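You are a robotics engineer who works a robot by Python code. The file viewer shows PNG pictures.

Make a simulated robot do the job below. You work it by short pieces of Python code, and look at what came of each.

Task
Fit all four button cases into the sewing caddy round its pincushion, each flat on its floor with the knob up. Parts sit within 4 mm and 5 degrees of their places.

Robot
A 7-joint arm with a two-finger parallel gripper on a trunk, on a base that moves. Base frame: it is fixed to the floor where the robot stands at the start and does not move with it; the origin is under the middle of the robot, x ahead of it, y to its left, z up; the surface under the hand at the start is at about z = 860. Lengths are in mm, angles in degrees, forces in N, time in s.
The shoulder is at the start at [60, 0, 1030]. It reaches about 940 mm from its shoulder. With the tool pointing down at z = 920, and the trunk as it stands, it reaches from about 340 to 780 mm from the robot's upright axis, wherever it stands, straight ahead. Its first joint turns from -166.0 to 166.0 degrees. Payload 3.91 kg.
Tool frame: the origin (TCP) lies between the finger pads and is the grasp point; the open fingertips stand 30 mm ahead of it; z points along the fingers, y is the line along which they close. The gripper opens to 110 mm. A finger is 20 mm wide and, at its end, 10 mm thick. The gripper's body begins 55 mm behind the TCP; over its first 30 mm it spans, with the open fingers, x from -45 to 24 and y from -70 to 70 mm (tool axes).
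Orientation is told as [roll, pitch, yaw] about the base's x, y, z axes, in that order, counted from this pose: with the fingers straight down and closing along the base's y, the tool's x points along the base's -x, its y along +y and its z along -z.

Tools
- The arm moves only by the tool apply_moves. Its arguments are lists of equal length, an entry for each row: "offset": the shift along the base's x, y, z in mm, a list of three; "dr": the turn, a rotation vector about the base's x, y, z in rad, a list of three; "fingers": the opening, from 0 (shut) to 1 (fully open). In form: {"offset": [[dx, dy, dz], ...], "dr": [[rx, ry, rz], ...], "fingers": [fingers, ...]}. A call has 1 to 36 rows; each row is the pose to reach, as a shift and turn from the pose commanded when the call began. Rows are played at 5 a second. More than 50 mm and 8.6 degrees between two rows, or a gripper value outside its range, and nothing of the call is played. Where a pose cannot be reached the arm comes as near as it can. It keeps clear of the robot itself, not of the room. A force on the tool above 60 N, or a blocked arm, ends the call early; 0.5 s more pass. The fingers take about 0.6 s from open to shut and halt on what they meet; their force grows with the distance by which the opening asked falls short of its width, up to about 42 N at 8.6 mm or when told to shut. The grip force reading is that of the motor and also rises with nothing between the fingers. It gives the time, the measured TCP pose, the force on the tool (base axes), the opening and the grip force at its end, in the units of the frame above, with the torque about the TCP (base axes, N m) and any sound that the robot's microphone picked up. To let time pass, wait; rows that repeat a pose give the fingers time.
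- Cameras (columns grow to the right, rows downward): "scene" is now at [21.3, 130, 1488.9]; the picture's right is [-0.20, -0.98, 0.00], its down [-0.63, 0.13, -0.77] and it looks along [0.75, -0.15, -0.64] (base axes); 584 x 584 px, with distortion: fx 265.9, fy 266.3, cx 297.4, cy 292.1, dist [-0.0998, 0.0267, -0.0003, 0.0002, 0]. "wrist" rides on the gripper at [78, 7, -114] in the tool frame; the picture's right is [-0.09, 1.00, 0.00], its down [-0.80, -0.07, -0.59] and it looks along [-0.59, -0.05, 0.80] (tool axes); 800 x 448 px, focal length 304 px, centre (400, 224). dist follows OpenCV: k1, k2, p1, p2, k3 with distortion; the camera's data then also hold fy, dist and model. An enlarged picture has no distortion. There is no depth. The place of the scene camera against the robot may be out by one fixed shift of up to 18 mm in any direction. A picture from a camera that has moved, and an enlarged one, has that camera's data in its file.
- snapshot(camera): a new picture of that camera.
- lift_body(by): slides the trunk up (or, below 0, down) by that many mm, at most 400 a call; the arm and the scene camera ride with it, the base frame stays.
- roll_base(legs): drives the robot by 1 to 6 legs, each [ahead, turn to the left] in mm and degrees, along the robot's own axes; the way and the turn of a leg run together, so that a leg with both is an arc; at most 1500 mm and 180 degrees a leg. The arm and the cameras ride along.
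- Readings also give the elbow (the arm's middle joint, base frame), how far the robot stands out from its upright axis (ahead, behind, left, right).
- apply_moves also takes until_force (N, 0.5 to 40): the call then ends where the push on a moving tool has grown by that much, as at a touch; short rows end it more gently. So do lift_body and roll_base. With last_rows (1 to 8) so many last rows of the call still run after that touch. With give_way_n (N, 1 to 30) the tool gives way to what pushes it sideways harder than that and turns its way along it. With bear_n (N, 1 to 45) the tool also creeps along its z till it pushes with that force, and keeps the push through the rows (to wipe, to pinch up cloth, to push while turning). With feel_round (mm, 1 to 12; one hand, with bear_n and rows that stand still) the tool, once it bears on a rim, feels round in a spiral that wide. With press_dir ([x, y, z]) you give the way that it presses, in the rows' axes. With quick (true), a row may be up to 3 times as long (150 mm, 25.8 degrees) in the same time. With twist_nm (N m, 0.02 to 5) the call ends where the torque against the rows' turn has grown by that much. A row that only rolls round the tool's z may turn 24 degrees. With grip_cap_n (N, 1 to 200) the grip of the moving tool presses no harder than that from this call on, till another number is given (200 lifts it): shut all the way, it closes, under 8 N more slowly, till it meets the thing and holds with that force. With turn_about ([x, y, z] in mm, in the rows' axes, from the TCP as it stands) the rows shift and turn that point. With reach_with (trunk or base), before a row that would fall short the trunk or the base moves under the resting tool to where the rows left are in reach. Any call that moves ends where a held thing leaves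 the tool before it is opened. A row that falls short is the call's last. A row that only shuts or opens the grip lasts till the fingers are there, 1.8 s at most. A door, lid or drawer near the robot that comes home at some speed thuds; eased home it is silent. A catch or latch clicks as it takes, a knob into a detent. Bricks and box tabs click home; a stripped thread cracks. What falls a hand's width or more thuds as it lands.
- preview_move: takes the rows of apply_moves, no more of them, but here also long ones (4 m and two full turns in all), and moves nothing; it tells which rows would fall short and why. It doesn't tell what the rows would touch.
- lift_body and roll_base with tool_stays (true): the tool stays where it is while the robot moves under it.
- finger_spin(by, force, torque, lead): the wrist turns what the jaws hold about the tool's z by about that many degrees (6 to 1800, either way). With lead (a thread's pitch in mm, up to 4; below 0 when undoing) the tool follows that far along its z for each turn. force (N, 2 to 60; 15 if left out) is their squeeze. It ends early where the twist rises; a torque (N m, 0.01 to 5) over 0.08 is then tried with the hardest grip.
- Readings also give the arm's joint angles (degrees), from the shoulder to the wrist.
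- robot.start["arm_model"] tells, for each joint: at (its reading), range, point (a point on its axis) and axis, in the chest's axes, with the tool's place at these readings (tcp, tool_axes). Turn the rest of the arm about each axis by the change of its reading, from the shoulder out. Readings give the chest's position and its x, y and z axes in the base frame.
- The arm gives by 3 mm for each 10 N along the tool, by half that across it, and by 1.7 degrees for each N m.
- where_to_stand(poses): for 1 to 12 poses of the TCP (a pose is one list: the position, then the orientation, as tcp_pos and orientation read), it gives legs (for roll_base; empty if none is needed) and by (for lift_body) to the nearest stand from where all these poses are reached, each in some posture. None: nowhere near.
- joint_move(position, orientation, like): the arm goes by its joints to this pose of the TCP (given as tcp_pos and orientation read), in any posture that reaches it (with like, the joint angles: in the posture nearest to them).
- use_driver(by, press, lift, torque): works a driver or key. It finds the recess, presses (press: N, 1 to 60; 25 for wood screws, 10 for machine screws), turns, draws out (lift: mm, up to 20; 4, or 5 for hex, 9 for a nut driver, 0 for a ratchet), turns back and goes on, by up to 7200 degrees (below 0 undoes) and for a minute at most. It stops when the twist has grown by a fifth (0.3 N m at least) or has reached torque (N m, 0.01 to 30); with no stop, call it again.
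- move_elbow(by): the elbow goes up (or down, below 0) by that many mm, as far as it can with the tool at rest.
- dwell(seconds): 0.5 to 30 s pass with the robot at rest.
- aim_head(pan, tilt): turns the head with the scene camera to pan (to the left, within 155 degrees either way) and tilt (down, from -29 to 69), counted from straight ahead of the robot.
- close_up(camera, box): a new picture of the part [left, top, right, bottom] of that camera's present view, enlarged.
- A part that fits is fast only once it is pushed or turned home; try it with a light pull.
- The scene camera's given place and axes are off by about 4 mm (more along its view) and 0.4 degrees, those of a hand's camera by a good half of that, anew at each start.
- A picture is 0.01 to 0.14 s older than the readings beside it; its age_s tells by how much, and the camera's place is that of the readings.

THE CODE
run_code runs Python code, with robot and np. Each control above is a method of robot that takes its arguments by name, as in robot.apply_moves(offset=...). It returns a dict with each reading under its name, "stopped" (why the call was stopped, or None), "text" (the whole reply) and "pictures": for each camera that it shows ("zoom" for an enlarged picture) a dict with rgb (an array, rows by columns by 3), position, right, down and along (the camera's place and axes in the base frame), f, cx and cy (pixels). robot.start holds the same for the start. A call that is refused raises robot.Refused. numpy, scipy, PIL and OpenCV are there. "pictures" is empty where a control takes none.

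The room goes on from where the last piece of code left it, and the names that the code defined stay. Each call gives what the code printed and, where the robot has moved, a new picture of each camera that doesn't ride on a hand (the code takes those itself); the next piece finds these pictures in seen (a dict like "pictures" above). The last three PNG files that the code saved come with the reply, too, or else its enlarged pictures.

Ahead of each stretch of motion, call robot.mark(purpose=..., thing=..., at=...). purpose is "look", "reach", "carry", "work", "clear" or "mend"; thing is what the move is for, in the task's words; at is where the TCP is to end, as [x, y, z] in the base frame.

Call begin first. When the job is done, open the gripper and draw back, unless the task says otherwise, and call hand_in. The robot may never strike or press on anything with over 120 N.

Request:
begin()

```text
The code runs in /workdir/runs/start0.
time_s: 0.0
tcp_pos: [425.9, -154.1, 1162.1]
orientation: [0.0, 0.0, 0.0]
ft_force: [-0.7, 0.6, -0.1]
torque: [0.02, -0.04, -0.01]
grip_width: 110.1
grasp_force: 0.1
joint angles: [19.8, 1.4, -3.0, 101.5, 0.1, 77.1, -22.9]
elbow: [104.3, -17.4, 1408.8]
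trunk travel left (down, up): [-475.0, 135.0]
robot x, y, heading: [0.4, 0.8, 0.0]
stands out: [477.0, 250.0, 258.0, 258.0]
chest position: [0.3, -0.3, 1028.6]
chest axes: [[1.0, 0.0, 0.0], [0.0, 1.0, 0.0], [0.0, 0.0, 1.0]]
head pan, tilt: [-11.6, 39.9]
at 0 s; pictures: scene
```

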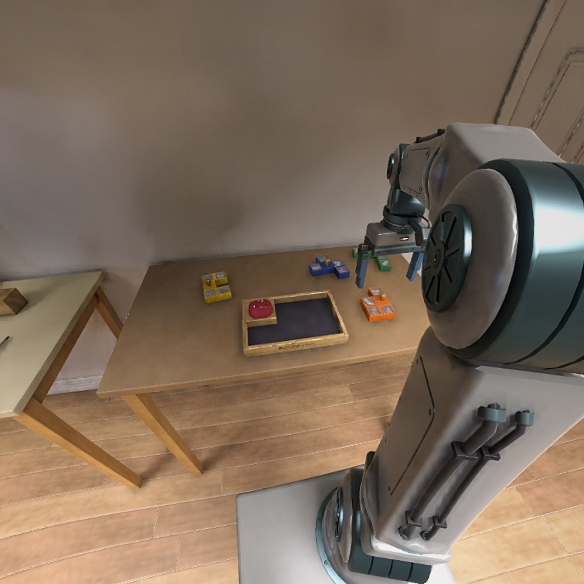

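```python
import cv2, json
from PIL import Image
print(robot.start.keys())
print({k:v for k,v in robot.start.items() if k not in ('pictures','text')})
p=robot.start['pictures']['scene']
print({k:v for k,v in p.items() if k!='rgb'})
z1=robot.close_up(camera='scene',box=[225,255,365,395])
z2=robot.close_up(camera='scene',box=[300,230,410,340])
w=robot.snapshot(camera='wrist')
Image.fromarray(z1['pictures']['zoom']['rgb']).save('z1.png')
Image.fromarray(z2['pictures']['zoom']['rgb']).save('z2.png')
Image.fromarray(w['pictures']['wrist']['rgb']).save('w.png')
print(z1['text']); print(w['text'])
print({k:v for k,v in z1['pictures']['zoom'].items() if k!='rgb'})
print({k:v for k,v in w['pictures']['wrist'].items() if k!='rgb'})
```

```text
dict_keys(['stopped', 'text', 'time_s', 'tcp_pos', 'orientation', 'ft_force', 'torque', 'grip_width', 'grasp_force', 'joint angles', 'elbow', 'trunk travel left (down, up)', 'robot x, y, heading', 'stands out', 'chest position', 'chest axes', 'head pan, tilt', 'pictures', 'arm_model'])
{'stopped': None, 'time_s': 0.0, 'tcp_pos': [425.9, -154.1, 1162.1], 'orientation': [0.0, 0.0, 0.0], 'ft_force': [-0.7, 0.6, -0.1], 'torque': [0.02, -0.04, -0.01], 'grip_width': 110.1, 'grasp_force': 0.1, 'joint angles': [19.8, 1.4, -3.0, 101.5, 0.1, 77.1, -22.9], 'elbow': [104.3, -17.4, 1408.8], 'trunk travel left (down, up)': [-475.0, 135.0], 'robot x, y, heading': [0.4, 0.8, 0.0], 'stands out': [477.0, 250.0, 258.0, 258.0], 'chest position': [0.3, -0.3, 1028.6], 'chest axes': [[1.0, 0.0, 0.0], [0.0, 1.0, 0.0], [0.0, 0.0, 1.0]], 'head pan, tilt': [-11.6, 39.9], 'arm_model': {'at': [19.81, 1.41, -3.04, 101.48, 0.07, 77.12, -22.85], 'range': [[-164.0, 164.0], [-84.0, 118.0], [-147.0, 147.0], [2.0, 147.0], [-164.0, 164.0], [-115.0, 115.0], [-172.0, 172.0]], 'point':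 [[60.0, 0.0, -159.9], [60.0, 0.0, 0.1], [62.6, -1.0, 114.0], [103.6, -17.9, 379.0], [211.9, -63.5, 390.9], [425.7, -153.7, 337.9], [425.7, -153.7, 267.9]], 'axis': [[0.0, 0.0, -1.0], [0.3389, 0.9408, 0.0], [0.0231, -0.0083, 0.9997], [0.3883, 0.9215, -0.0013], [0.8982, -0.3788, -0.2229], [0.3886, 0.9214, 0.0], [0.0, -0.0001, -1.0]], 'slides': [False, False, False, False, False, False, False], 'tcp': [425.7, -153.7, 132.9], 'tool_axes': [[-1.0, 0.0003, 0.0], [0.0003, 1.0, -0.0001], [0.0, -0.0001, -1.0]]}}
{'position': array([  21.3,  130. , 1488.9]), 'right': array([-0.2011, -0.9796,  0.    ]), 'down': array([-0.629 ,  0.1291, -0.7666]), 'along': array([ 0.751 , -0.1542, -0.6421]), 'f': 265.9, 'cx': 297.4, 'cy': 292.1, 'fy': 266.3, 'dist': array([-0.0998,  0.0267, -0.0003,  0.0002,  0.    ]), 'model': 'radial', 'age_s': 0.115}
4.08 times; it has an f, cx and cy of its own
taken
{'position': array([  21.3,  130. , 1488.9]), 'right': array([-0.2011, -0.9796,  0.    ]), 'down': array([-0.629 ,  0.1291, -0.7666]), 'along': array([ 0.751 , -0.1542, -0.6421]), 'f': 1084.8, 'cx': 302.1, 'cy': 153.8, 'age_s': 0.115}
{'position': array([ 348.9, -146.4, 1276.5]), 'right': array([ 8.89e-02,  9.96e-01, -8.00e-04]), 'down': array([ 0.8011, -0.071 ,  0.5943]), 'along': array([ 0.5919, -0.0535, -0.8042]), 'f': 303.7, 'cx': 400.0, 'cy': 224.0, 'age_s': 0.134}
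at 0 s; pictures: z1.png, z2.png, w.png
```

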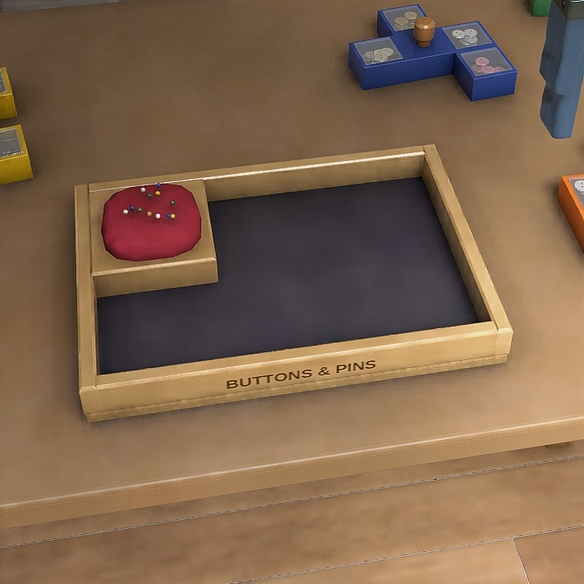

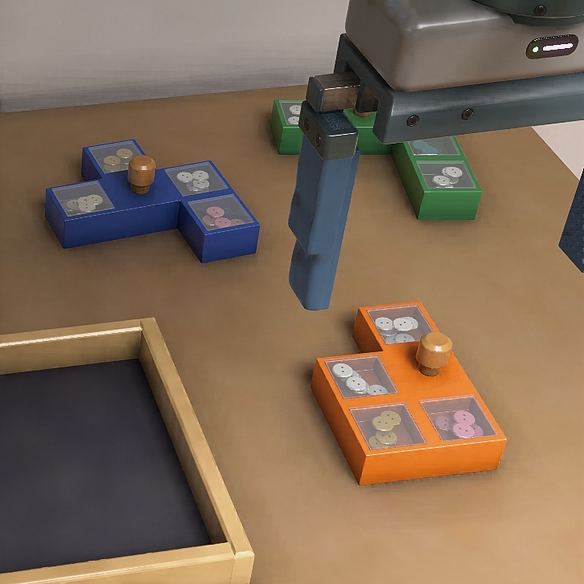

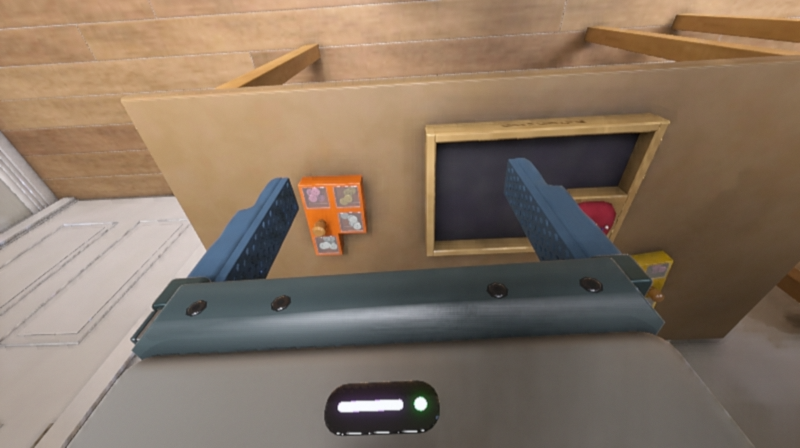

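```python
def zoom(cam,box,name):
    z=robot.close_up(camera=cam,box=box)['pictures']['zoom']
    Image.fromarray(z['rgb']).save(name)
    return z
Zy=zoom('scene',[175,245,265,335],'zy.png')
Zg=zoom('scene',[320,215,410,305],'zg.png')
Zt=zoom('scene',[235,265,355,385],'zt.png')
Z1=z1['pictures']['zoom'];Z2=z2['pictures']['zoom'];W0=w['pictures']['wrist']
```

```text
at 0 s; pictures: zy.png, zg.png, zt.png
```

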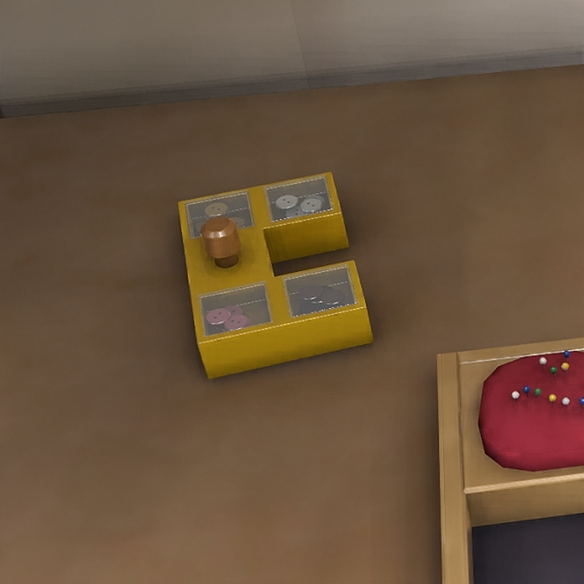

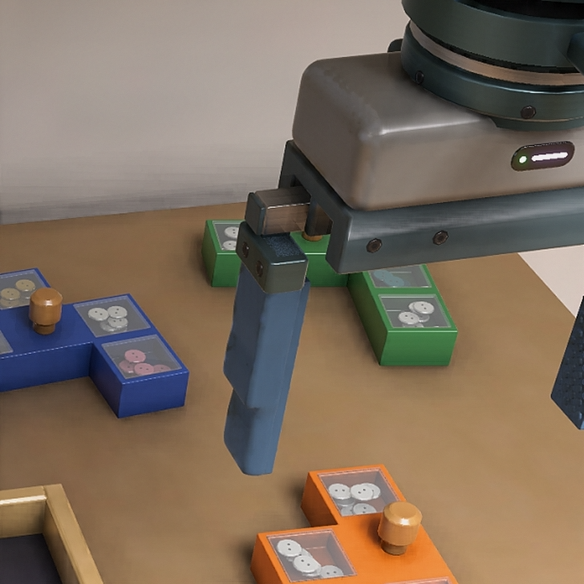

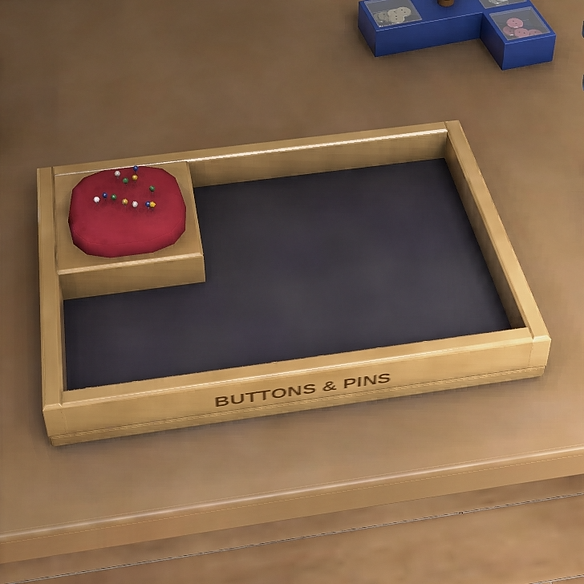

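```python
def ray(c,u,v):
    if 'dist' in c and c['dist'] is not None:
        K=np.array([[c['f'],0,c['cx']],[0,c.get('fy',c['f']),c['cy']],[0,0,1.]])
        n=cv2.undistortPoints(np.array([[[u,v]]],float),K,np.array(c['dist']))[0,0]
    else:
        n=[(u-c['cx'])/c['f'],(v-c['cy'])/c['f']]
    d=np.array(c['right'])*n[0]+np.array(c['down'])*n[1]+np.array(c['along'])
    return d/np.linalg.norm(d)
def bp(c,u,v,z):
    d=ray(c,u,v);p=np.array(c['position'],float)
    return p+d*(z-p[2])/d[2]
def proj(c,P):
    P=np.asarray(P,float)-c['position']
    x=P@c['right'];y=P@c['down'];z=P@c['along']
    x=x/z;y=y/z
    if 'dist' in c:
        k=c['dist'];r2=x*x+y*y;s=1+k[0]*r2+k[1]*r2*r2
        x,y=x*s+2*k[2]*x*y+k[3]*(r2+2*x*x), y*s+k[2]*(r2+2*y*y)+2*k[3]*x*y
    return np.stack([c['f']*x+c['cx'],c.get('fy',c['f'])*y+c['cy']],-1)
def tri(obs):
    A=np.zeros((3,3));b=np.zeros(3)
    for c,u,v in obs:
        d=ray(c,u,v);M=np.eye(3)-np.outer(d,d);A+=M;b+=M@c['position']
    P=np.linalg.solve(A,b)
    res=[np.linalg.norm((np.eye(3)-np.outer(ray(c,u,v),ray(c,u,v)))@(P-c['position'])) for c,u,v in obs]
    return P,res
def rect(c,z,xr,yr,s=3,name=None,grid=20):
    xs=np.arange(xr[1],xr[0],-1/s);ys=np.arange(yr[1],yr[0],-1/s)
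    X,Y=np.meshgrid(xs,ys,indexing='ij')
    uv=proj(c,np.stack([X,Y,np.full_like(X,z)],-1)).astype(np.float32)
    im=cv2.remap(c['rgb'],uv[...,0],uv[...,1],cv2.INTER_CUBIC).copy()
    if grid:
        for x in range(int(np.ceil(xr[0]/grid)*grid),int(xr[1]),grid):
            r=int((xr[1]-x)*s);cv2.line(im,(0,r),(8,r),(255,255,255),1);cv2.putText(im,str(x),(10,r+4),0,0.35,(255,255,255),1)
        for y in range(int(np.ceil(yr[0]/grid)*grid),int(yr[1]),grid):
            r=int((yr[1]-y)*s);cv2.line(im,(r,0),(r,8),(255,255,255),1);cv2.putText(im,str(y),(r-12,20),0,0.35,(255,255,255),1)
    if name: Image.fromarray(im).save(name)
    return im
for name,a,b in [('tray near right',(549,338),(426,126)),('tray far right',(459,121),(427,255)),('tray near left',(43,406),(669,121))]:
    print(name,tri([(Zt,*a),(W0,*b)]))
for name,a,b in [('orange near right',(506,439),(300,180)),('orange near left',(363,454),(361,177)),('knob',(435,345),(319,229)),('far right',(420,302),(317,254))]:
    print(name,tri([(Z2,*a),(W0,*b)]))
Wz1=zoom('wrist',[270,150,400,280],'wz1.png')
Wz2=zoom('wrist',[410,80,690,280],'wz2.png')
rect(Zt,890,(400,700),(-120,220),name='r.png');
```

```text
tray near right (array([ 483.1330287 , -121.05107439,  900.40144361]), [np.float64(6.927713357979909), np.float64(6.927713357979737)])
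tray far right (array([ 710.52655082, -130.71427661,  886.10573391]), [np.float64(2.980684627955024), np.float64(2.980684627955133)])
tray near left (array([505.01388336, 184.1304054 , 889.43090471]), [np.float64(2.863824297608913), np.float64(2.863824297608773)])
orange near right (array([ 536.63250124, -297.53637194,  907.01084263]), [np.float64(3.7691499084154647), np.float64(3.76914990841542)])
orange near left (array([ 546.83843465, -214.22976811,  897.97449343]), [np.float64(6.383712840605445), np.float64(6.383712840605483)])
knob (array([ 621.46131554, -291.92598532,  909.38139143]), [np.float64(4.380007599697751), np.float64(4.3800075996979775)])
far right (array([ 694.09794075, -320.38735634,  883.05414148]), [np.float64(3.7013987205311993), np.float64(3.7013987205311367)])
at 0 s; pictures: wz1.png, wz2.png, r.png
```

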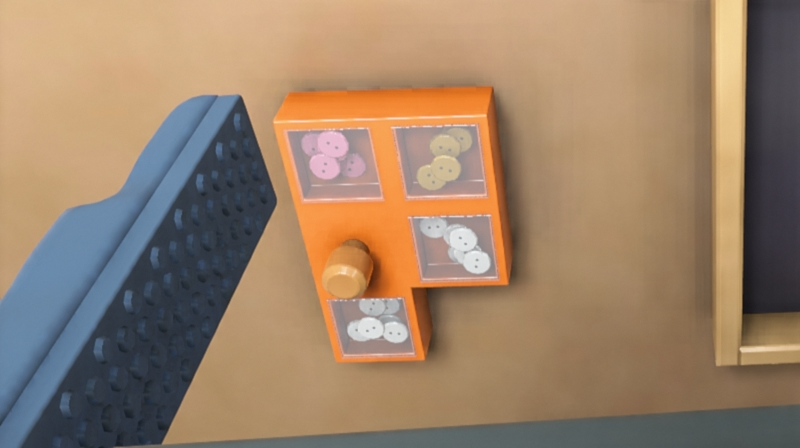

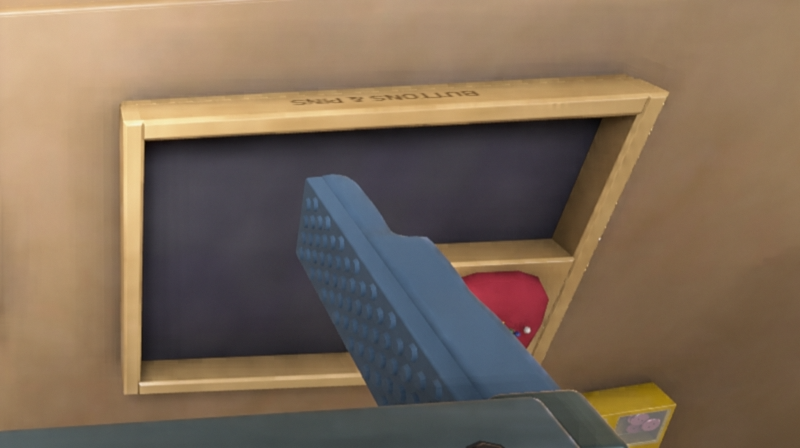

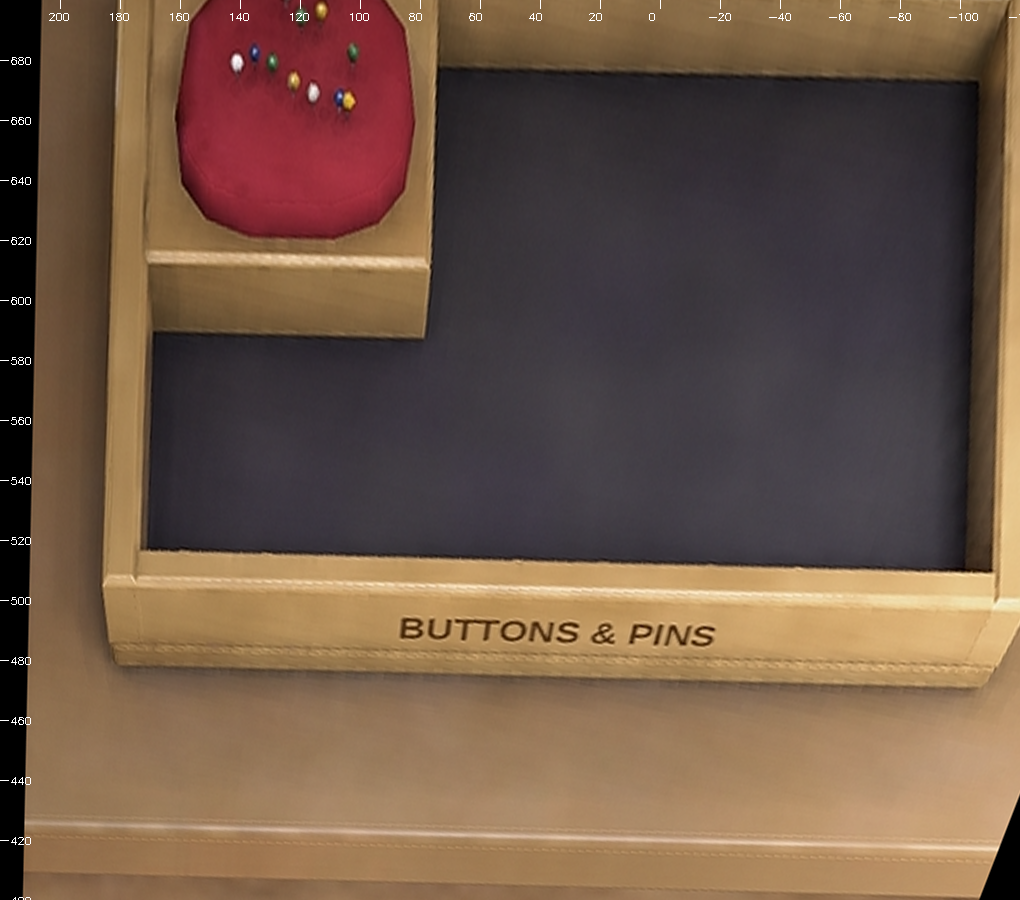

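```python
rect(Z2,885,(500,950),(-450,-100),s=2.4,name='r1.png');
rect(Zy,885,(700,950),(150,380),s=3,name='r2.png');
Zb=zoom('scene',[295,235,365,305],'zb.png')
```

```text
at 0 s; pictures: r1.png, r2.png, zb.png
```

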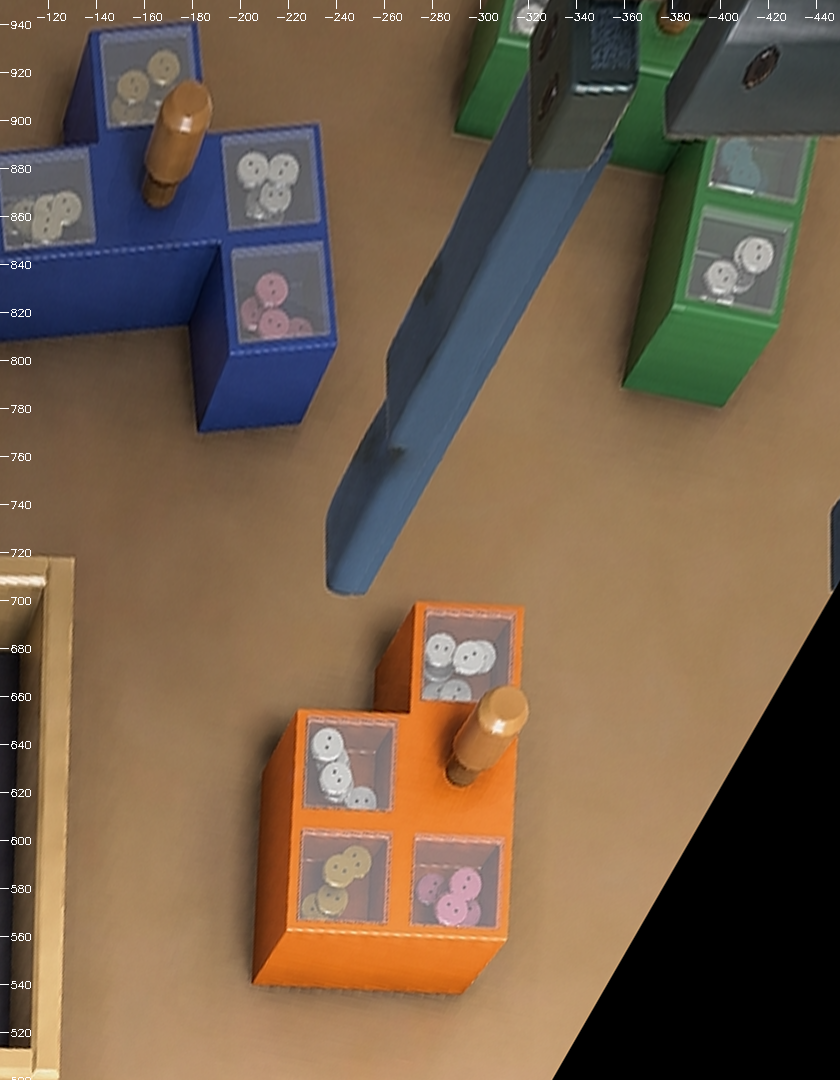

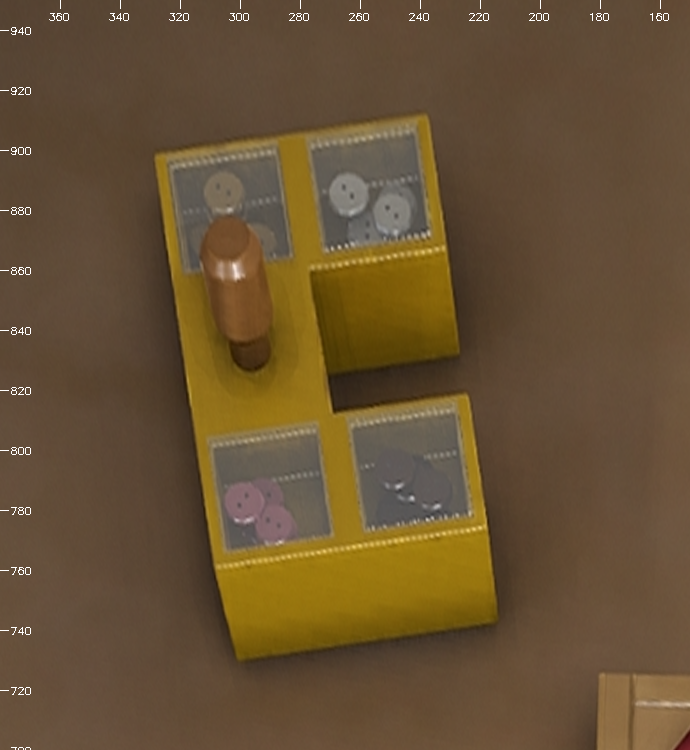

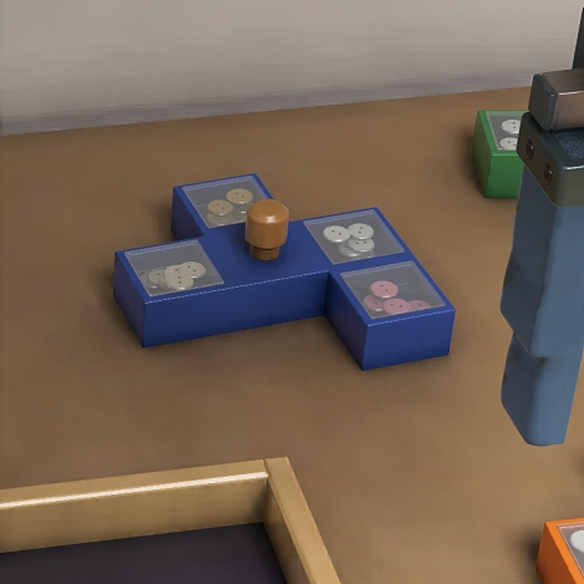

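```python
pieces={'yellow':([(0,0),(0,1),(1,0),(2,0),(2,1)],(1,0)),
'orange':([(0,1),(1,0),(1,1),(2,0),(2,1)],(1,1)),
'blue':([(0,1),(1,0),(1,1),(1,2),(2,2)],(1,1)),
'green':([(0,0),(0,1),(0,2),(1,2),(2,2)],(0,1))}
free={(r,c) for r in range(4) for c in range(6)}-{(0,0),(0,1),(1,0),(1,1)}
def rot(rc,k):
    r,c=rc
    for _ in range(k): r,c=-c,r   # CCW seen from above (row down, col right)
    return r,c
def places(n):
    cells,kn=pieces[n];out=[]
    for k in range(4):
        rel=[rot((r-kn[0],c-kn[1]),k) for r,c in cells]
        for (R,C) in free:
            s={(R+r,C+c) for r,c in rel}
            if s<=free: out.append((k,(R,C),s))
    return out
sols=[]
def go(names,left,acc):
    if not names: sols.append(acc);return
    for k,kn,s in places(names[0]):
        if s<=left: go(names[1:],left-s,acc+[(names[0],k,kn,s)])
go(list(pieces),free,[])
for s in sols:
    g=[['#']*6 for _ in range(4)]
    for n,k,kn,cs in s:
        print(n,k*90,kn)
        for r,c in cs: g[r][c]=n[0].upper() if (r,c)==kn else n[0]
    print('\n'.join(' '.join(r) for r in g));print()
```

```text
yellow 0 (1, 2)
orange 270 (3, 1)
blue 90 (1, 4)
green 270 (2, 5)
# # y y b b
# # Y b B g
o o y y b G
o O o g g g
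at 0 s; pictures: none, as the robot has not moved
```

```python
from scipy.optimize import least_squares
from scipy.spatial.transform import Rotation as Rot
def adj(c,dp,dr):
    R=Rot.from_rotvec(dr).as_matrix();o=dict(c)
    o['position']=np.array(c['position'])+dp
    for k in('right','down','along'): o[k]=R@np.array(c[k])
    return o
def pose2(x,y,a,p):
    p=np.atleast_2d(np.array(p,float));ca,sa=np.cos(np.radians(a)),np.sin(np.radians(a))
    return np.stack([x+ca*p[:,0]-sa*p[:,1],y+sa*p[:,0]+ca*p[:,1],p[:,2]],-1)
def model(q):
    dp,dr=q[:3],q[3:6];zt,tx,ty,ta,A,B,H,ox,oy,oa,c,g,h=q[6:19]
    T=lambda i,j,z:pose2(tx,ty,ta,[i*A/2,j*B/2,zt+z])[0]
    O=lambda i,j,z:pose2(ox,oy,oa,[i,j,zt+z])[0]
    e=c/2-g
    obs=[(0,Zt,T(-1,-1,H),(550,338)),(0,Zt,T(1,-1,H),(458.5,121)),(0,Zt,T(-1,1,H),(43,406)),(0,Zt,T(1,1,H),(37,168)),
     (0,Zt,T(-1,1,0),(52,446)),(0,Zt,T(-1,-1,0),(542,376)),
     (1,Wz2,T(-1,-1,H),(122,122)),(1,Wz2,T(1,-1,H),(124,394)),(1,Wz2,T(-1,1,H),(669,93)),(1,Wz2,T(-1,-1,0),(122,100)),(1,Wz2,T(-1,1,0),(626,73)),
     (0,Z2,O(-c-e,-e,h),(506,439)),(0,Z2,O(-c-e,c+e,h),(363,454)),(0,Z2,O(e,c+e,h),(316,358)),(0,Z2,O(c+e,-e,h),(421,302)),(0,Z2,O(c+e,e,h),(358,307)),
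     (0,Z2,O(-c-e,-e,0),(498,468)),(0,Z2,O(-c-e,c+e,0),(359,485)),
     (1,Wz1,O(-c-e,-e,h),(274,121)),(1,Wz1,O(-c-e,c+e,h),(488,116)),(1,Wz1,O(e,c+e,h),(508,285)),(1,Wz1,O(c+e,-e,h),(336,361)),(1,Wz1,O(c+e,e,h),(424,360)),
     (1,Wz1,O(-c-e,-e,0),(289,92)),(1,Wz1,O(-c-e,c+e,0),(493,86))]
    r=[]
    for k,cam,P,uv in obs:
        cc=adj(cam,dp,dr) if k==0 else cam
        r+=list(proj(cc,P)-uv)
    r+=list(dp/12)+list(dr/np.radians(.4))
    return np.array(r)
q0=np.array([0,0,0,0,0,0,860,610,30,-1.5,212,308,32,630,-290,-3,47,1,25.])
s=least_squares(model,q0,x_scale='jac');np.set_printoptions(precision=3,suppress=True,linewidth=150)
print(s.x,np.round(s.fun,1));print(np.sqrt(np.diag(np.linalg.inv(s.jac.T@s.jac))))
q1=s.x
print(robot.where_to_stand(poses=[[630,-290,920,0,0,45],[535,105,925,0,0,-45],[840,297,920,0,0,0],[630,55,925,0,0,0],[870,-168,920,0,0,-45],[630,-40,925,0,0,45],[940,-380,920,0,0,45],[583,-88,925,0,0,-45]])['text'])
print(robot.where_to_stand(poses=[[840,297,920,0,0,0],[630,55,925,0,0,0],[870,-168,920,0,0,-45],[630,-40,925,0,0,45],[940,-380,920,0,0,45],[583,-88,925,0,0,-45]])['text'])
```

```text
[  -4.011   -2.763   -2.739    0.002   -0.002   -0.004  854.845  602.676   24.601   -2.002  211.924  306.032   36.919  626.009 -297.782   -3.448
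   46.846    0.777   26.25 ] [-0.2 -0.9  0.  -0.5 -0.2  0.9  1.1  0.2 -0.9 -0.3  0.7  0.1  2.1 -0.5  0.5 -0.3  0.1 -0.1 -2.1  0.3 -0.4  0.2  0.4  0.1  1.9  0.6 -0.  -0.3 -0.4
 -0.5  0.6  0.5 -1.5  0.7 -1.4 -0.7 -0.6 -0.2 -0.5 -0.6 -0.1 -0.  -0.3  0.6  0.5 -0.3  0.2  0.1  0.7  0.8 -0.3 -0.2 -0.2  0.2 -0.3 -0.6]
[ 8.579  7.23   5.822  0.003  0.003  0.002 10.639  6.406  4.308  0.083  5.396  7.715  1.145  7.005  3.828  0.123  1.238  0.382  0.841]
legs: [[0.0, -9.5], [456.2, 0.0], [0.0, 9.5]]
by: -200.0
legs: [[0.0, -9.5], [456.2, 0.0], [0.0, 9.5]]
by: -200.0
at 0 s; pictures: scene
```

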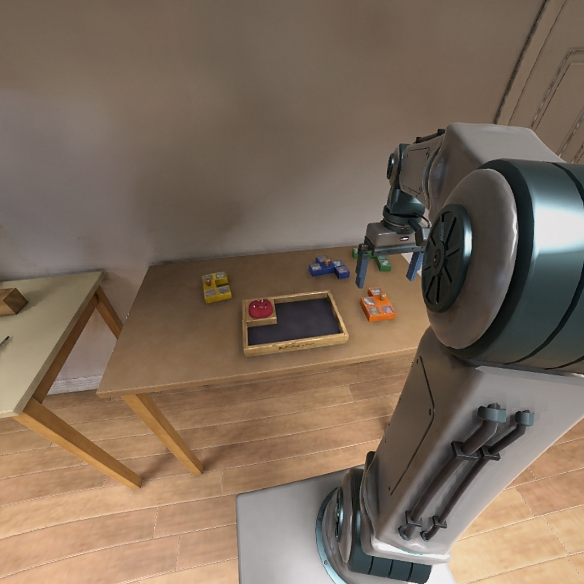

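```python
cur=np.array(robot.start['tcp_pos'])
def prev(P,yaw=0):
    r=robot.preview_move(offset=[list(np.array(P,float)-cur)],dr=[[0,0,np.radians(yaw)]],fingers=[0.5])
    return r['text']
for P in [(780,0,920),(790,0,920),(720,-300,920),(700,-320,920),(730,-300,920),(700,-380,920),(340,0,920),(320,0,920),(300,0,920),(340,-88,1000),(320,-88,920),(600,297,920)]:
    print(P,prev(P).replace('\n',' | '))
S=robot.start['pictures']['scene']
for z in (200,300,400): print(z,bp(S,237,494,z),bp(S,330,474,z))
print('leg',bp(S,197,474,0),'table corners',bp(S,97,392,857),bp(S,148,266,857),bp(S,415,348,857))
print('legs wrist',bp(W0,316,50,0),bp(W0,590,33,0),bp(W0,122,98,857))
```

```text
(780, 0, 920) every row is in reach
(790, 0, 920) every row is in reach
(720, -300, 920) every row is in reach
(700, -320, 920) every row is in reach
(730, -300, 920) would fall short: row 1 (row 1: the arm is stretched; short by 9.0 mm and 0.0 degrees; the last pose is in reach with the trunk moved by 50.0 mm; with reach_with the robot looks for a place from which the rows are in reach)
(700, -380, 920) would fall short: row 1 (row 1: the arm is stretched; short by 23.0 mm and 0.0 degrees; no clear posture reaches the last pose from here; it does with the base 100.0 mm ahead and 0.0 to the left; it does with the tool turned by [0.0, -30.0, 0.0] degrees about the base axes; with reach_with the robot looks for a place from which the rows are in reach)
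(340, 0, 920) every row is in reach
(320, 0, 920) would fall short: row 1 (row 1: joint 4 at its end (1 is at the shoulder); short by 10.0 mm and 0.0 degrees; the last pose is in reach with the trunk moved by -50.0 mm; with reach_with the robot looks for a place from which the rows are in reach)
(300, 0, 920) would fall short: row 1 (row 1: joint 4 at its end (1 is at the shoulder); short by 37.0 mm and 0.0 degrees; the last pose is in reach with the trunk moved by -100.0 mm; with reach_with the robot looks for a place from which the rows are in reach)
(340, -88, 1000) every row is in reach
(320, -88, 920) every row is in reach
(600, 297, 920) every row is in reach
200 [321.508 320.407 200.   ] [318.764 -72.94  200.   ]
300 [298.216 305.634 300.   ] [295.685 -57.195 300.   ]
400 [274.924 290.861 400.   ] [272.606 -41.449 400.   ]
leg [488.955 542.166   0.   ] table corners [461.015 586.79  857.   ] [1063.593  578.992  857.   ] [ 432.195 -316.36   857.   ]
legs wrist [ 469.731 -467.963    0.   ] [504.552 518.969   0.   ] [ 420.077 -520.246  857.   ]
at 0 s; pictures: scene
```

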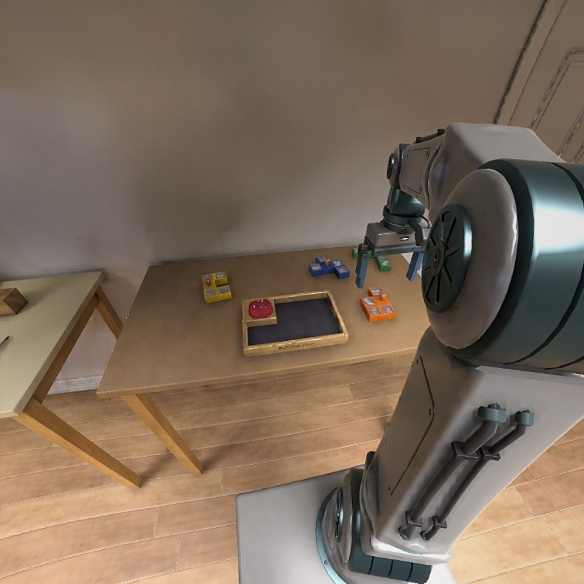

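```python
CMD={'p':np.array(robot.start['tcp_pos'],float),'yaw':0.0,'f':1.0}
LOG=[]
def show(r):
    print({k:r.get(k) for k in ('stopped','time_s','tcp_pos','orientation','ft_force','torque','grip_width','grasp_force','joint angles')})
def path_rows(pts,yaw,f,step=40,dyaw=7.5,minrows=2,yaw_span=(0,1),f_span=(0,1),blend=25):
    P=[CMD['p']]+[np.array(p,float) for p in pts]
    # round the corners
    Q=[P[0]]
    for a,b,c in zip(P[:-2],P[1:-1],P[2:]):
        d=min(blend,np.linalg.norm(b-a)*.5,np.linalg.norm(c-b)*.5)
        s=b+(a-b)/np.linalg.norm(a-b)*d;e=b+(c-b)/np.linalg.norm(c-b)*d
        for t in np.linspace(0,1,9): Q.append((1-t)**2*s+2*t*(1-t)*b+t*t*e)
    Q.append(P[-1]);Q=np.array(Q)
    L=np.r_[0,np.cumsum(np.linalg.norm(np.diff(Q,axis=0),axis=1)+1e-6)]
    for n in range(minrows,37):
        t=np.arange(1,n+1)/n;u=0.45*t+0.55*(3*t**2-2*t**3)
        pos=np.stack([np.interp(u*L[-1],L,Q[:,i]) for i in range(3)],-1)-CMD['p']
        yy=(yaw-CMD['yaw'])*np.clip((u-yaw_span[0])/(yaw_span[1]-yaw_span[0]),0,1)
        ff=CMD['f']+(f-CMD['f'])*np.clip((u-f_span[0])/(f_span[1]-f_span[0]),0,1)
        if np.linalg.norm(np.diff(np.vstack([[0,0,0],pos]),axis=0),axis=1).max()<=step and np.abs(np.diff(np.r_[0,yy])).max()<=dyaw: break
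    return dict(offset=pos.tolist(),dr=[[0,0,float(np.radians(y))] for y in yy],fingers=[float(np.clip(x,0,1)) for x in ff])
def move(pts,yaw=None,f=None,kw={},**k):
    yaw=CMD['yaw'] if yaw is None else yaw;f=CMD['f'] if f is None else f
    rows=path_rows(pts,yaw,f,**k)
    r=robot.apply_moves(**rows,**kw)
    if r['stopped']:
        CMD.update(p=np.array(r['tcp_pos'],float),yaw=r['orientation'][2],f=f)
    else: CMD.update(p=np.array(pts[-1],float),yaw=yaw,f=f)
    show(r);LOG.append(r);return r
def wsnap(name=None):
    c=robot.snapshot(camera='wrist')['pictures']['wrist']
    if name: Image.fromarray(c['rgb']).save(name)
    return c
robot.mark(purpose='reach',thing='orange button case',at=[626,-298,916])
r=move([(622,-295,1010)],yaw=-3.4,f=0.5)
print(r['text'])
W1=wsnap('w1.png');R1=r
print({k:v for k,v in W1.items() if k!='rgb'})
```

```text
{'stopped': None, 'time_s': 2.5, 'tcp_pos': [622.7, -295.4, 1008.6], 'orientation': [-0.1, 0.2, -3.1], 'ft_force': [-0.5, 1.4, 0.3], 'torque': [-0.03, -0.03, -0.01], 'grip_width': 55.0, 'grasp_force': 0.0, 'joint angles': [25.1, 43.7, -4.8, 63.2, 3.3, 73.4, -26.4]}
time_s: 2.5
tcp_pos: [622.7, -295.4, 1008.6]
orientation: [-0.1, 0.2, -3.1]
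ft_force: [-0.5, 1.4, 0.3]
torque: [-0.03, -0.03, -0.01]
grip_width: 55.0
grasp_force: 0.0
joint angles: [25.1, 43.7, -4.8, 63.2, 3.3, 73.4, -26.4]
elbow: [320.0, -127.2, 1276.5]
joints allow a turn about the tool's z of: [220.0, -160.0]
trunk travel left (down, up): [-475.0, 135.0]
robot x, y, heading: [0.4, 0.8, 0.0]
stands out: [676.0, 250.0, 258.0, 352.0]
chest position: [0.3, -0.3, 1028.7]
chest axes: [[1.0, 0.0, 0.0], [0.0, 1.0, 0.0], [0.0, 0.0, 1.0]]
head pan, tilt: [-11.6, 39.9]
{'position': array([ 545.7, -283.8, 1124.1]), 'right': array([ 0.142,  0.99 , -0.002]), 'down': array([ 0.798, -0.113,  0.592]), 'along': array([ 0.585, -0.086, -0.806]), 'f': 303.7, 'cx': 400.0, 'cy': 224.0, 'age_s': 0.134}
at 2 s; pictures: scene, w1.png
```

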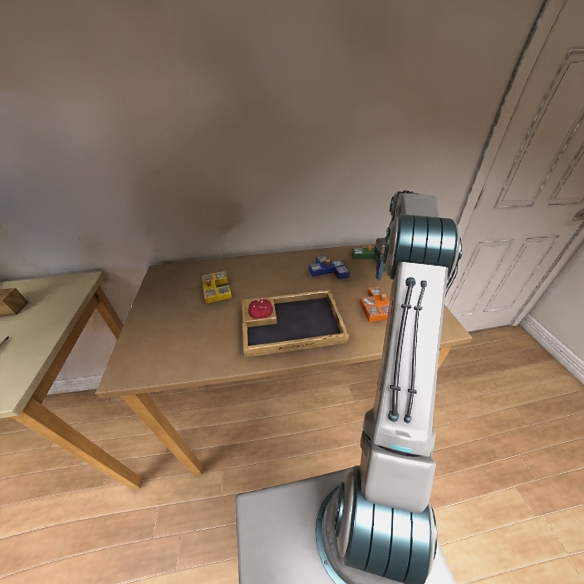

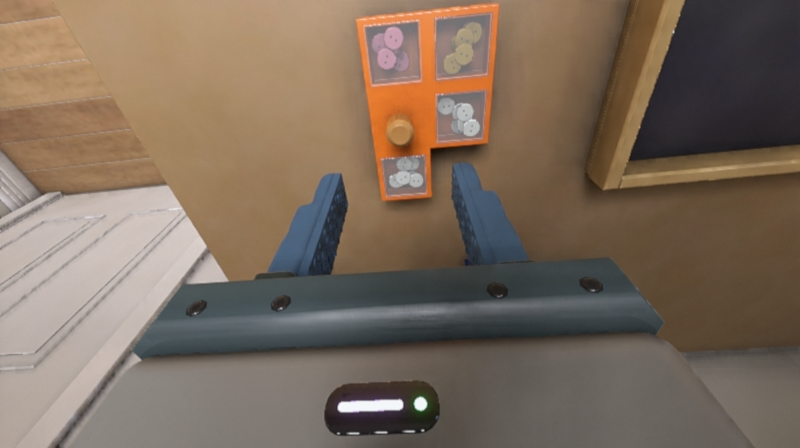

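```python
W1a=zoom('wrist',[300,0,560,110],'a.png')
W1b=zoom('wrist',[320,95,540,215],'b.png')
W1c=zoom('wrist',[570,0,800,210],'c.png')
for c in (W1a,W1b,W1c): print({k:v for k,v in c.items() if k!='rgb'},c['rgb'].shape)
```

```text
{'position': array([ 545.7, -283.8, 1124.1]), 'right': array([ 0.142,  0.99 , -0.002]), 'down': array([ 0.798, -0.113,  0.592]), 'along': array([ 0.585, -0.086, -0.806]), 'f': 934.6, 'cx': 307.7, 'cy': 689.2, 'age_s': 0.134} (448, 800, 3)
{'position': array([ 545.7, -283.8, 1124.1]), 'right': array([ 0.142,  0.99 , -0.002]), 'down': array([ 0.798, -0.113,  0.592]), 'along': array([ 0.585, -0.086, -0.806]), 'f': 1104.5, 'cx': 290.9, 'cy': 474.9, 'age_s': 0.134} (448, 800, 3)
{'position': array([ 545.7, -283.8, 1124.1]), 'right': array([ 0.142,  0.99 , -0.002]), 'down': array([ 0.798, -0.113,  0.592]), 'along': array([ 0.585, -0.086, -0.806]), 'f': 648.0, 'cx': -53.3, 'cy': 477.9, 'age_s': 0.134} (448, 800, 3)
at 2 s; pictures: a.png, b.png, c.png
```

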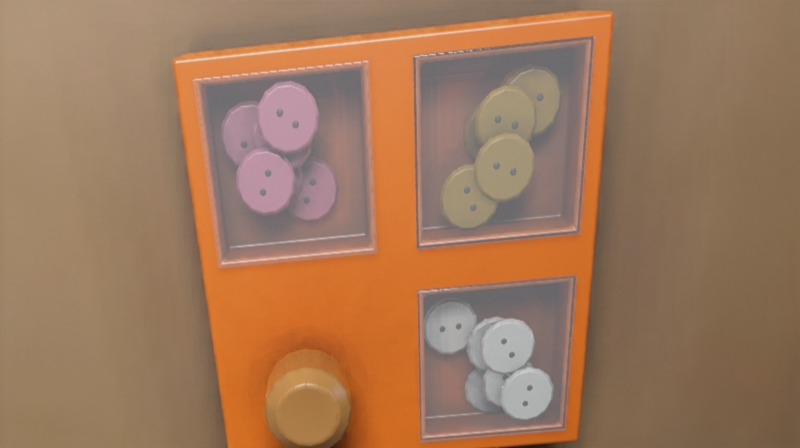

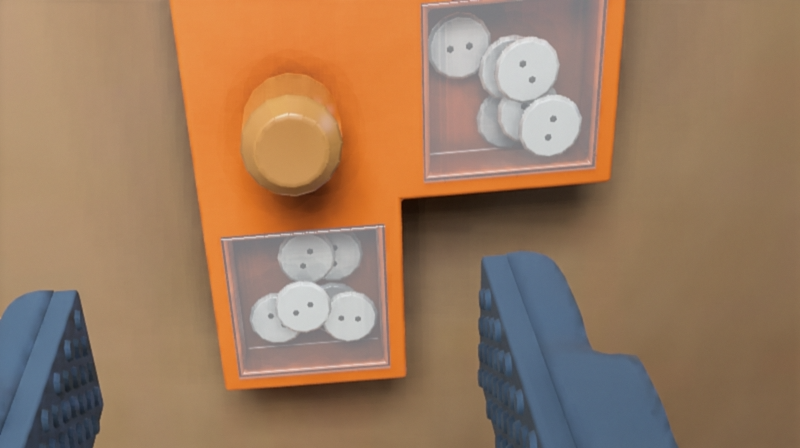

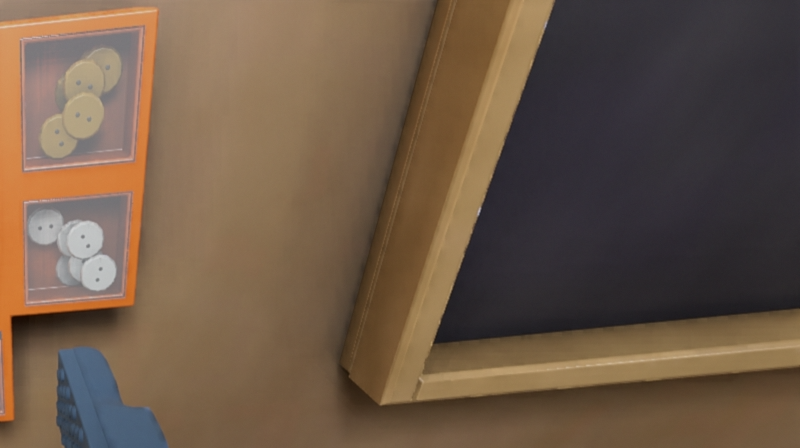

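```python
# tool frame from a wrist picture
_Rt0=np.diag([-1.,1,-1])
def Rtool(o): return Rot.from_euler('xyz',o,degrees=True).as_matrix()@_Rt0
def camR(c): return np.stack([c['right'],c['down'],c['along']],1)
Rtc=(Rtool(robot.start['orientation']).T@camR(W0)+Rtool(R1['orientation']).T@camR(W1))/2
print(Rtc, Rtool(robot.start['orientation']).T@(W0['position']-robot.start['tcp_pos']),Rtool(R1['orientation']).T@(W1['position']-R1['tcp_pos']))
PAR={};PRI={}
def par(n,v,s=None):
    PAR[n]=float(v)
    if s: PRI[n]=(float(v),s)
for k in 'xyz':
    par('sp'+k,0,10);par('sr'+k,0,np.radians(.35));par('wp'+k,0,2);par('wr'+k,0,np.radians(.22))
for n,v,s_ in [('zt',857,10),('tx',603,None),('ty',25,None),('ta',-2,None),('A',212,None),('B',306,None),('H',37,None),('wall',11,3),('fl',7,5),
    ('orange_x',626,None),('orange_y',-298,None),('orange_a',-3.4,None),('c',47,None),('g',.8,None),('h',26,None),('kh',30,10)]: par(n,v,s_)
def V(p,n): return np.array([p[n+k] for k in 'xyz'])
def cal(p,c):
    if c['position'][2]>1380:   # scene
        return adj(c,V(p,'sp'),V(p,'sr'))
    Rc=camR(c)   # corrections in camera axes
    return adj(c,Rc@V(p,'wp'),Rc@V(p,'wr'))
def T(i,j,z,inner=False):
    def f(p):
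        w=p['wall'] if inner else 0
        zz={'top':p['H'],'bot':0,'fl':p['fl']}[z]
        return pose2(p['tx'],p['ty'],p['ta'],[i*(p['A']/2-w),j*(p['B']/2-w),p['zt']+zz])[0]
    return f
def K(n,i,si,j,sj,z):
    # corner of the cell (i,j) (i ahead, j left, from the knob), on side si,sj
    def f(p):
        e=p['c']/2-p['g'];zz={'top':p['h'],'bot':0,'knob':p['h']+p['kh']}[z]
        return pose2(p[n+'_x'],p[n+'_y'],p[n+'_a'],[i*p['c']+si*e,j*p['c']+sj*e,p['zt']+zz])[0]
    return f
o='orange'
OBS=[(Zt,T(-1,-1,'top'),(550,338),1.2),(Zt,T(1,-1,'top'),(458.5,121),1.2),(Zt,T(-1,1,'top'),(43,406),1.2),(Zt,T(1,1,'top'),(37,168),1.2),
 (Zt,T(-1,1,'bot'),(52,446),3),(Zt,T(-1,-1,'bot'),(542,376),3),(Zt,T(-1,-1,'top',1),(528,327),1.2),(Zt,T(-1,1,'top',1),(62,391),1.2),(Zt,T(1,-1,'top',1),(446,130),1.5),(Zt,T(1,-1,'fl',1),(444,158),1.2),
 (Wz2,T(-1,-1,'top'),(122,122),1.2),(Wz2,T(1,-1,'top'),(124,394),1.2),(Wz2,T(-1,1,'top'),(669,93),1.2),(Wz2,T(-1,-1,'bot'),(122,100),3),(Wz2,T(-1,1,'bot'),(626,73),3),
 (Wz2,T(-1,-1,'top',1),(144,140),1.2),(Wz2,T(1,-1,'top',1),(140,381),1.5),
 (W1c,T(1,-1,'top'),(382,405),1.2),(W1c,T(1,-1,'top',1),(421,377),1.5),
 (Z2,K(o,-1,-1,0,-1,'top'),(506,439),1),(Z2,K(o,-1,-1,1,1,'top'),(363,454),1),(Z2,K(o,0,1,1,1,'top'),(316,358),1),(Z2,K(o,1,1,0,-1,'top'),(421,302),1),(Z2,K(o,1,1,0,1,'top'),(358,307),1),
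 (Z2,K(o,-1,-1,0,-1,'bot'),(498,468),1.5),(Z2,K(o,-1,-1,1,1,'bot'),(359,485),1.5),(Z2,K(o,0,0,0,0,'knob'),(435.5,340),1.5),
 (Wz1,K(o,-1,-1,0,-1,'top'),(274,121),1),(Wz1,K(o,-1,-1,1,1,'top'),(488,116),1.5),(Wz1,K(o,0,1,1,1,'top'),(508,285),1),(Wz1,K(o,1,1,0,-1,'top'),(336,361),1),(Wz1,K(o,1,1,0,1,'top'),(424,360),1),
 (Wz1,K(o,-1,-1,0,-1,'bot'),(289,92),1.5),(Wz1,K(o,-1,-1,1,1,'bot'),(493,86),1.5),(Wz1,K(o,0,0,0,0,'knob'),(343,285),2),
 (W1a,K(o,-1,-1,0,-1,'top'),(173,61),1.2),(W1a,K(o,-1,-1,1,1,'top'),(612,13),1.2),(W1a,K(o,0,1,1,1,'top'),(578,440),1),
 (W1b,K(o,0,1,1,1,'top'),(610,180),1),(W1b,K(o,1,1,0,-1,'top'),(226,390),1),(W1b,K(o,1,1,0,1,'top'),(406,377),1),(W1b,K(o,0,1,0,1,'top'),(401,199),1),(W1b,K(o,0,0,0,0,'knob'),(292,151),1.5)]
LINES=[]
def solve(free=None,verbose=True):
    names=free or list(PAR)
    def res(x):
        p=dict(PAR);p.update(zip(names,x));r=[];cache={}
        def C(c):
            if id(c) not in cache: cache[id(c)]=cal(p,c)
            return cache[id(c)]
        for c,f,uv,sg in OBS: r+=list((proj(C(c),f(p))-uv)/sg)
        r+=[(p[n]-m)/sg for n,(m,sg) in PRI.items()]
        return np.array(r)
    s=least_squares(res,[PAR[n] for n in names],x_scale='jac',loss='soft_l1',f_scale=1.5)
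    sd=np.sqrt(np.diag(np.linalg.pinv(s.jac.T@s.jac)))
    PAR.update(zip(names,s.x))
    if verbose:
        print(', '.join(f'{n}={v:.4g}±{e:.2g}' for n,v,e in zip(names,s.x,sd)))
        print(np.round(s.fun[:2*len(OBS)],1))
solve()
```

```text
[[-0.089 -0.801 -0.592]
 [ 0.996 -0.071 -0.053]
 [ 0.    -0.594  0.804]] [  77.     7.7 -114.4] [  77.917    7.218 -115.241]
spx=4.837±3.1, srx=1.042e-05±0.003, wpx=0.1668±2, wrx=-0.001745±0.0019, spy=-9.85±3.8, sry=-0.0008268±0.0036, wpy=-0.2865±2, wry=-0.002019±0.0014, spz=-6.919±3.5, srz=-0.003499±0.003, wpz=-0.1624±2, wrz=-0.001844±0.0026, zt=865±2.2, tx=597.3±2.3, ty=19.62±2.3, ta=-1.843±0.16, A=207.7±0.63, B=298.9±0.88, H=35.55±0.87, wall=11±0.3, fl=10.27±1.4, orange_x=620.2±2, orange_y=-295.2±2, orange_a=-3.073±0.15, c=45.85±0.21, g=0.8213±0.18, h=25.85±0.72, kh=25.36±0.68
[-0.2 -0.3 -0.6 -0.7  0.   1.4  0.5 -0.2 -0.3 -0.   0.2  0.  -1.3 -0.6  0.1 -1.1  0.6  1.   0.3  0.2  1.1 -0.   0.5  0.2  0.3 -0.4 -0.9  0.3  0.2
 -0.  -1.1 -0.2 -0.3  1.1 -0.  -0.5 -0.6 -0.1  0.7  0.   2.5  1.  -0.3 -0.2 -1.2 -0.8  0.   0.4 -0.9  0.5 -0.6 -0.1  0.7 -0.2 -1.6  0.5 -1.1 -0.5
  0.1 -0.3  0.7  0.9  1.3 -0.2 -0.3  0.3 -0.1  0.2  0.  -0.1  0.4 -0.4  1.9  0.1 -0.4  1.  -0.1  1.6  1.1 -0.9 -0.3 -1.  -0.9 -0.2 -0.5 -0.2]
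at 2 s; pictures: none, as the robot has not moved
```

```python
r=move([(619.8,-295.0,930)],yaw=-3.4,f=0.38,step=25)
W2=wsnap('w2.png');R2=r
print(Rtool(r['orientation']).T@(W2['position']-r['tcp_pos']))
W2a=zoom('wrist',[280,0,580,168],'a.png')
W2b=zoom('wrist',[300,130,540,264],'b.png')
```

```text
{'stopped': None, 'time_s': 4.1, 'tcp_pos': [619.7, -293.7, 930.2], 'orientation': [-0.2, 0.1, -3.5], 'ft_force': [-0.4, -0.2, -0.1], 'torque': [-0.02, 0.0, -0.01], 'grip_width': 42.1, 'grasp_force': 0.0, 'joint angles': [25.2, 47.0, -4.5, 70.2, 3.6, 62.9, -26.4]}
[  79.474    4.974 -113.68 ]
at 4 s; pictures: scene, w2.png, a.png, b.png
```

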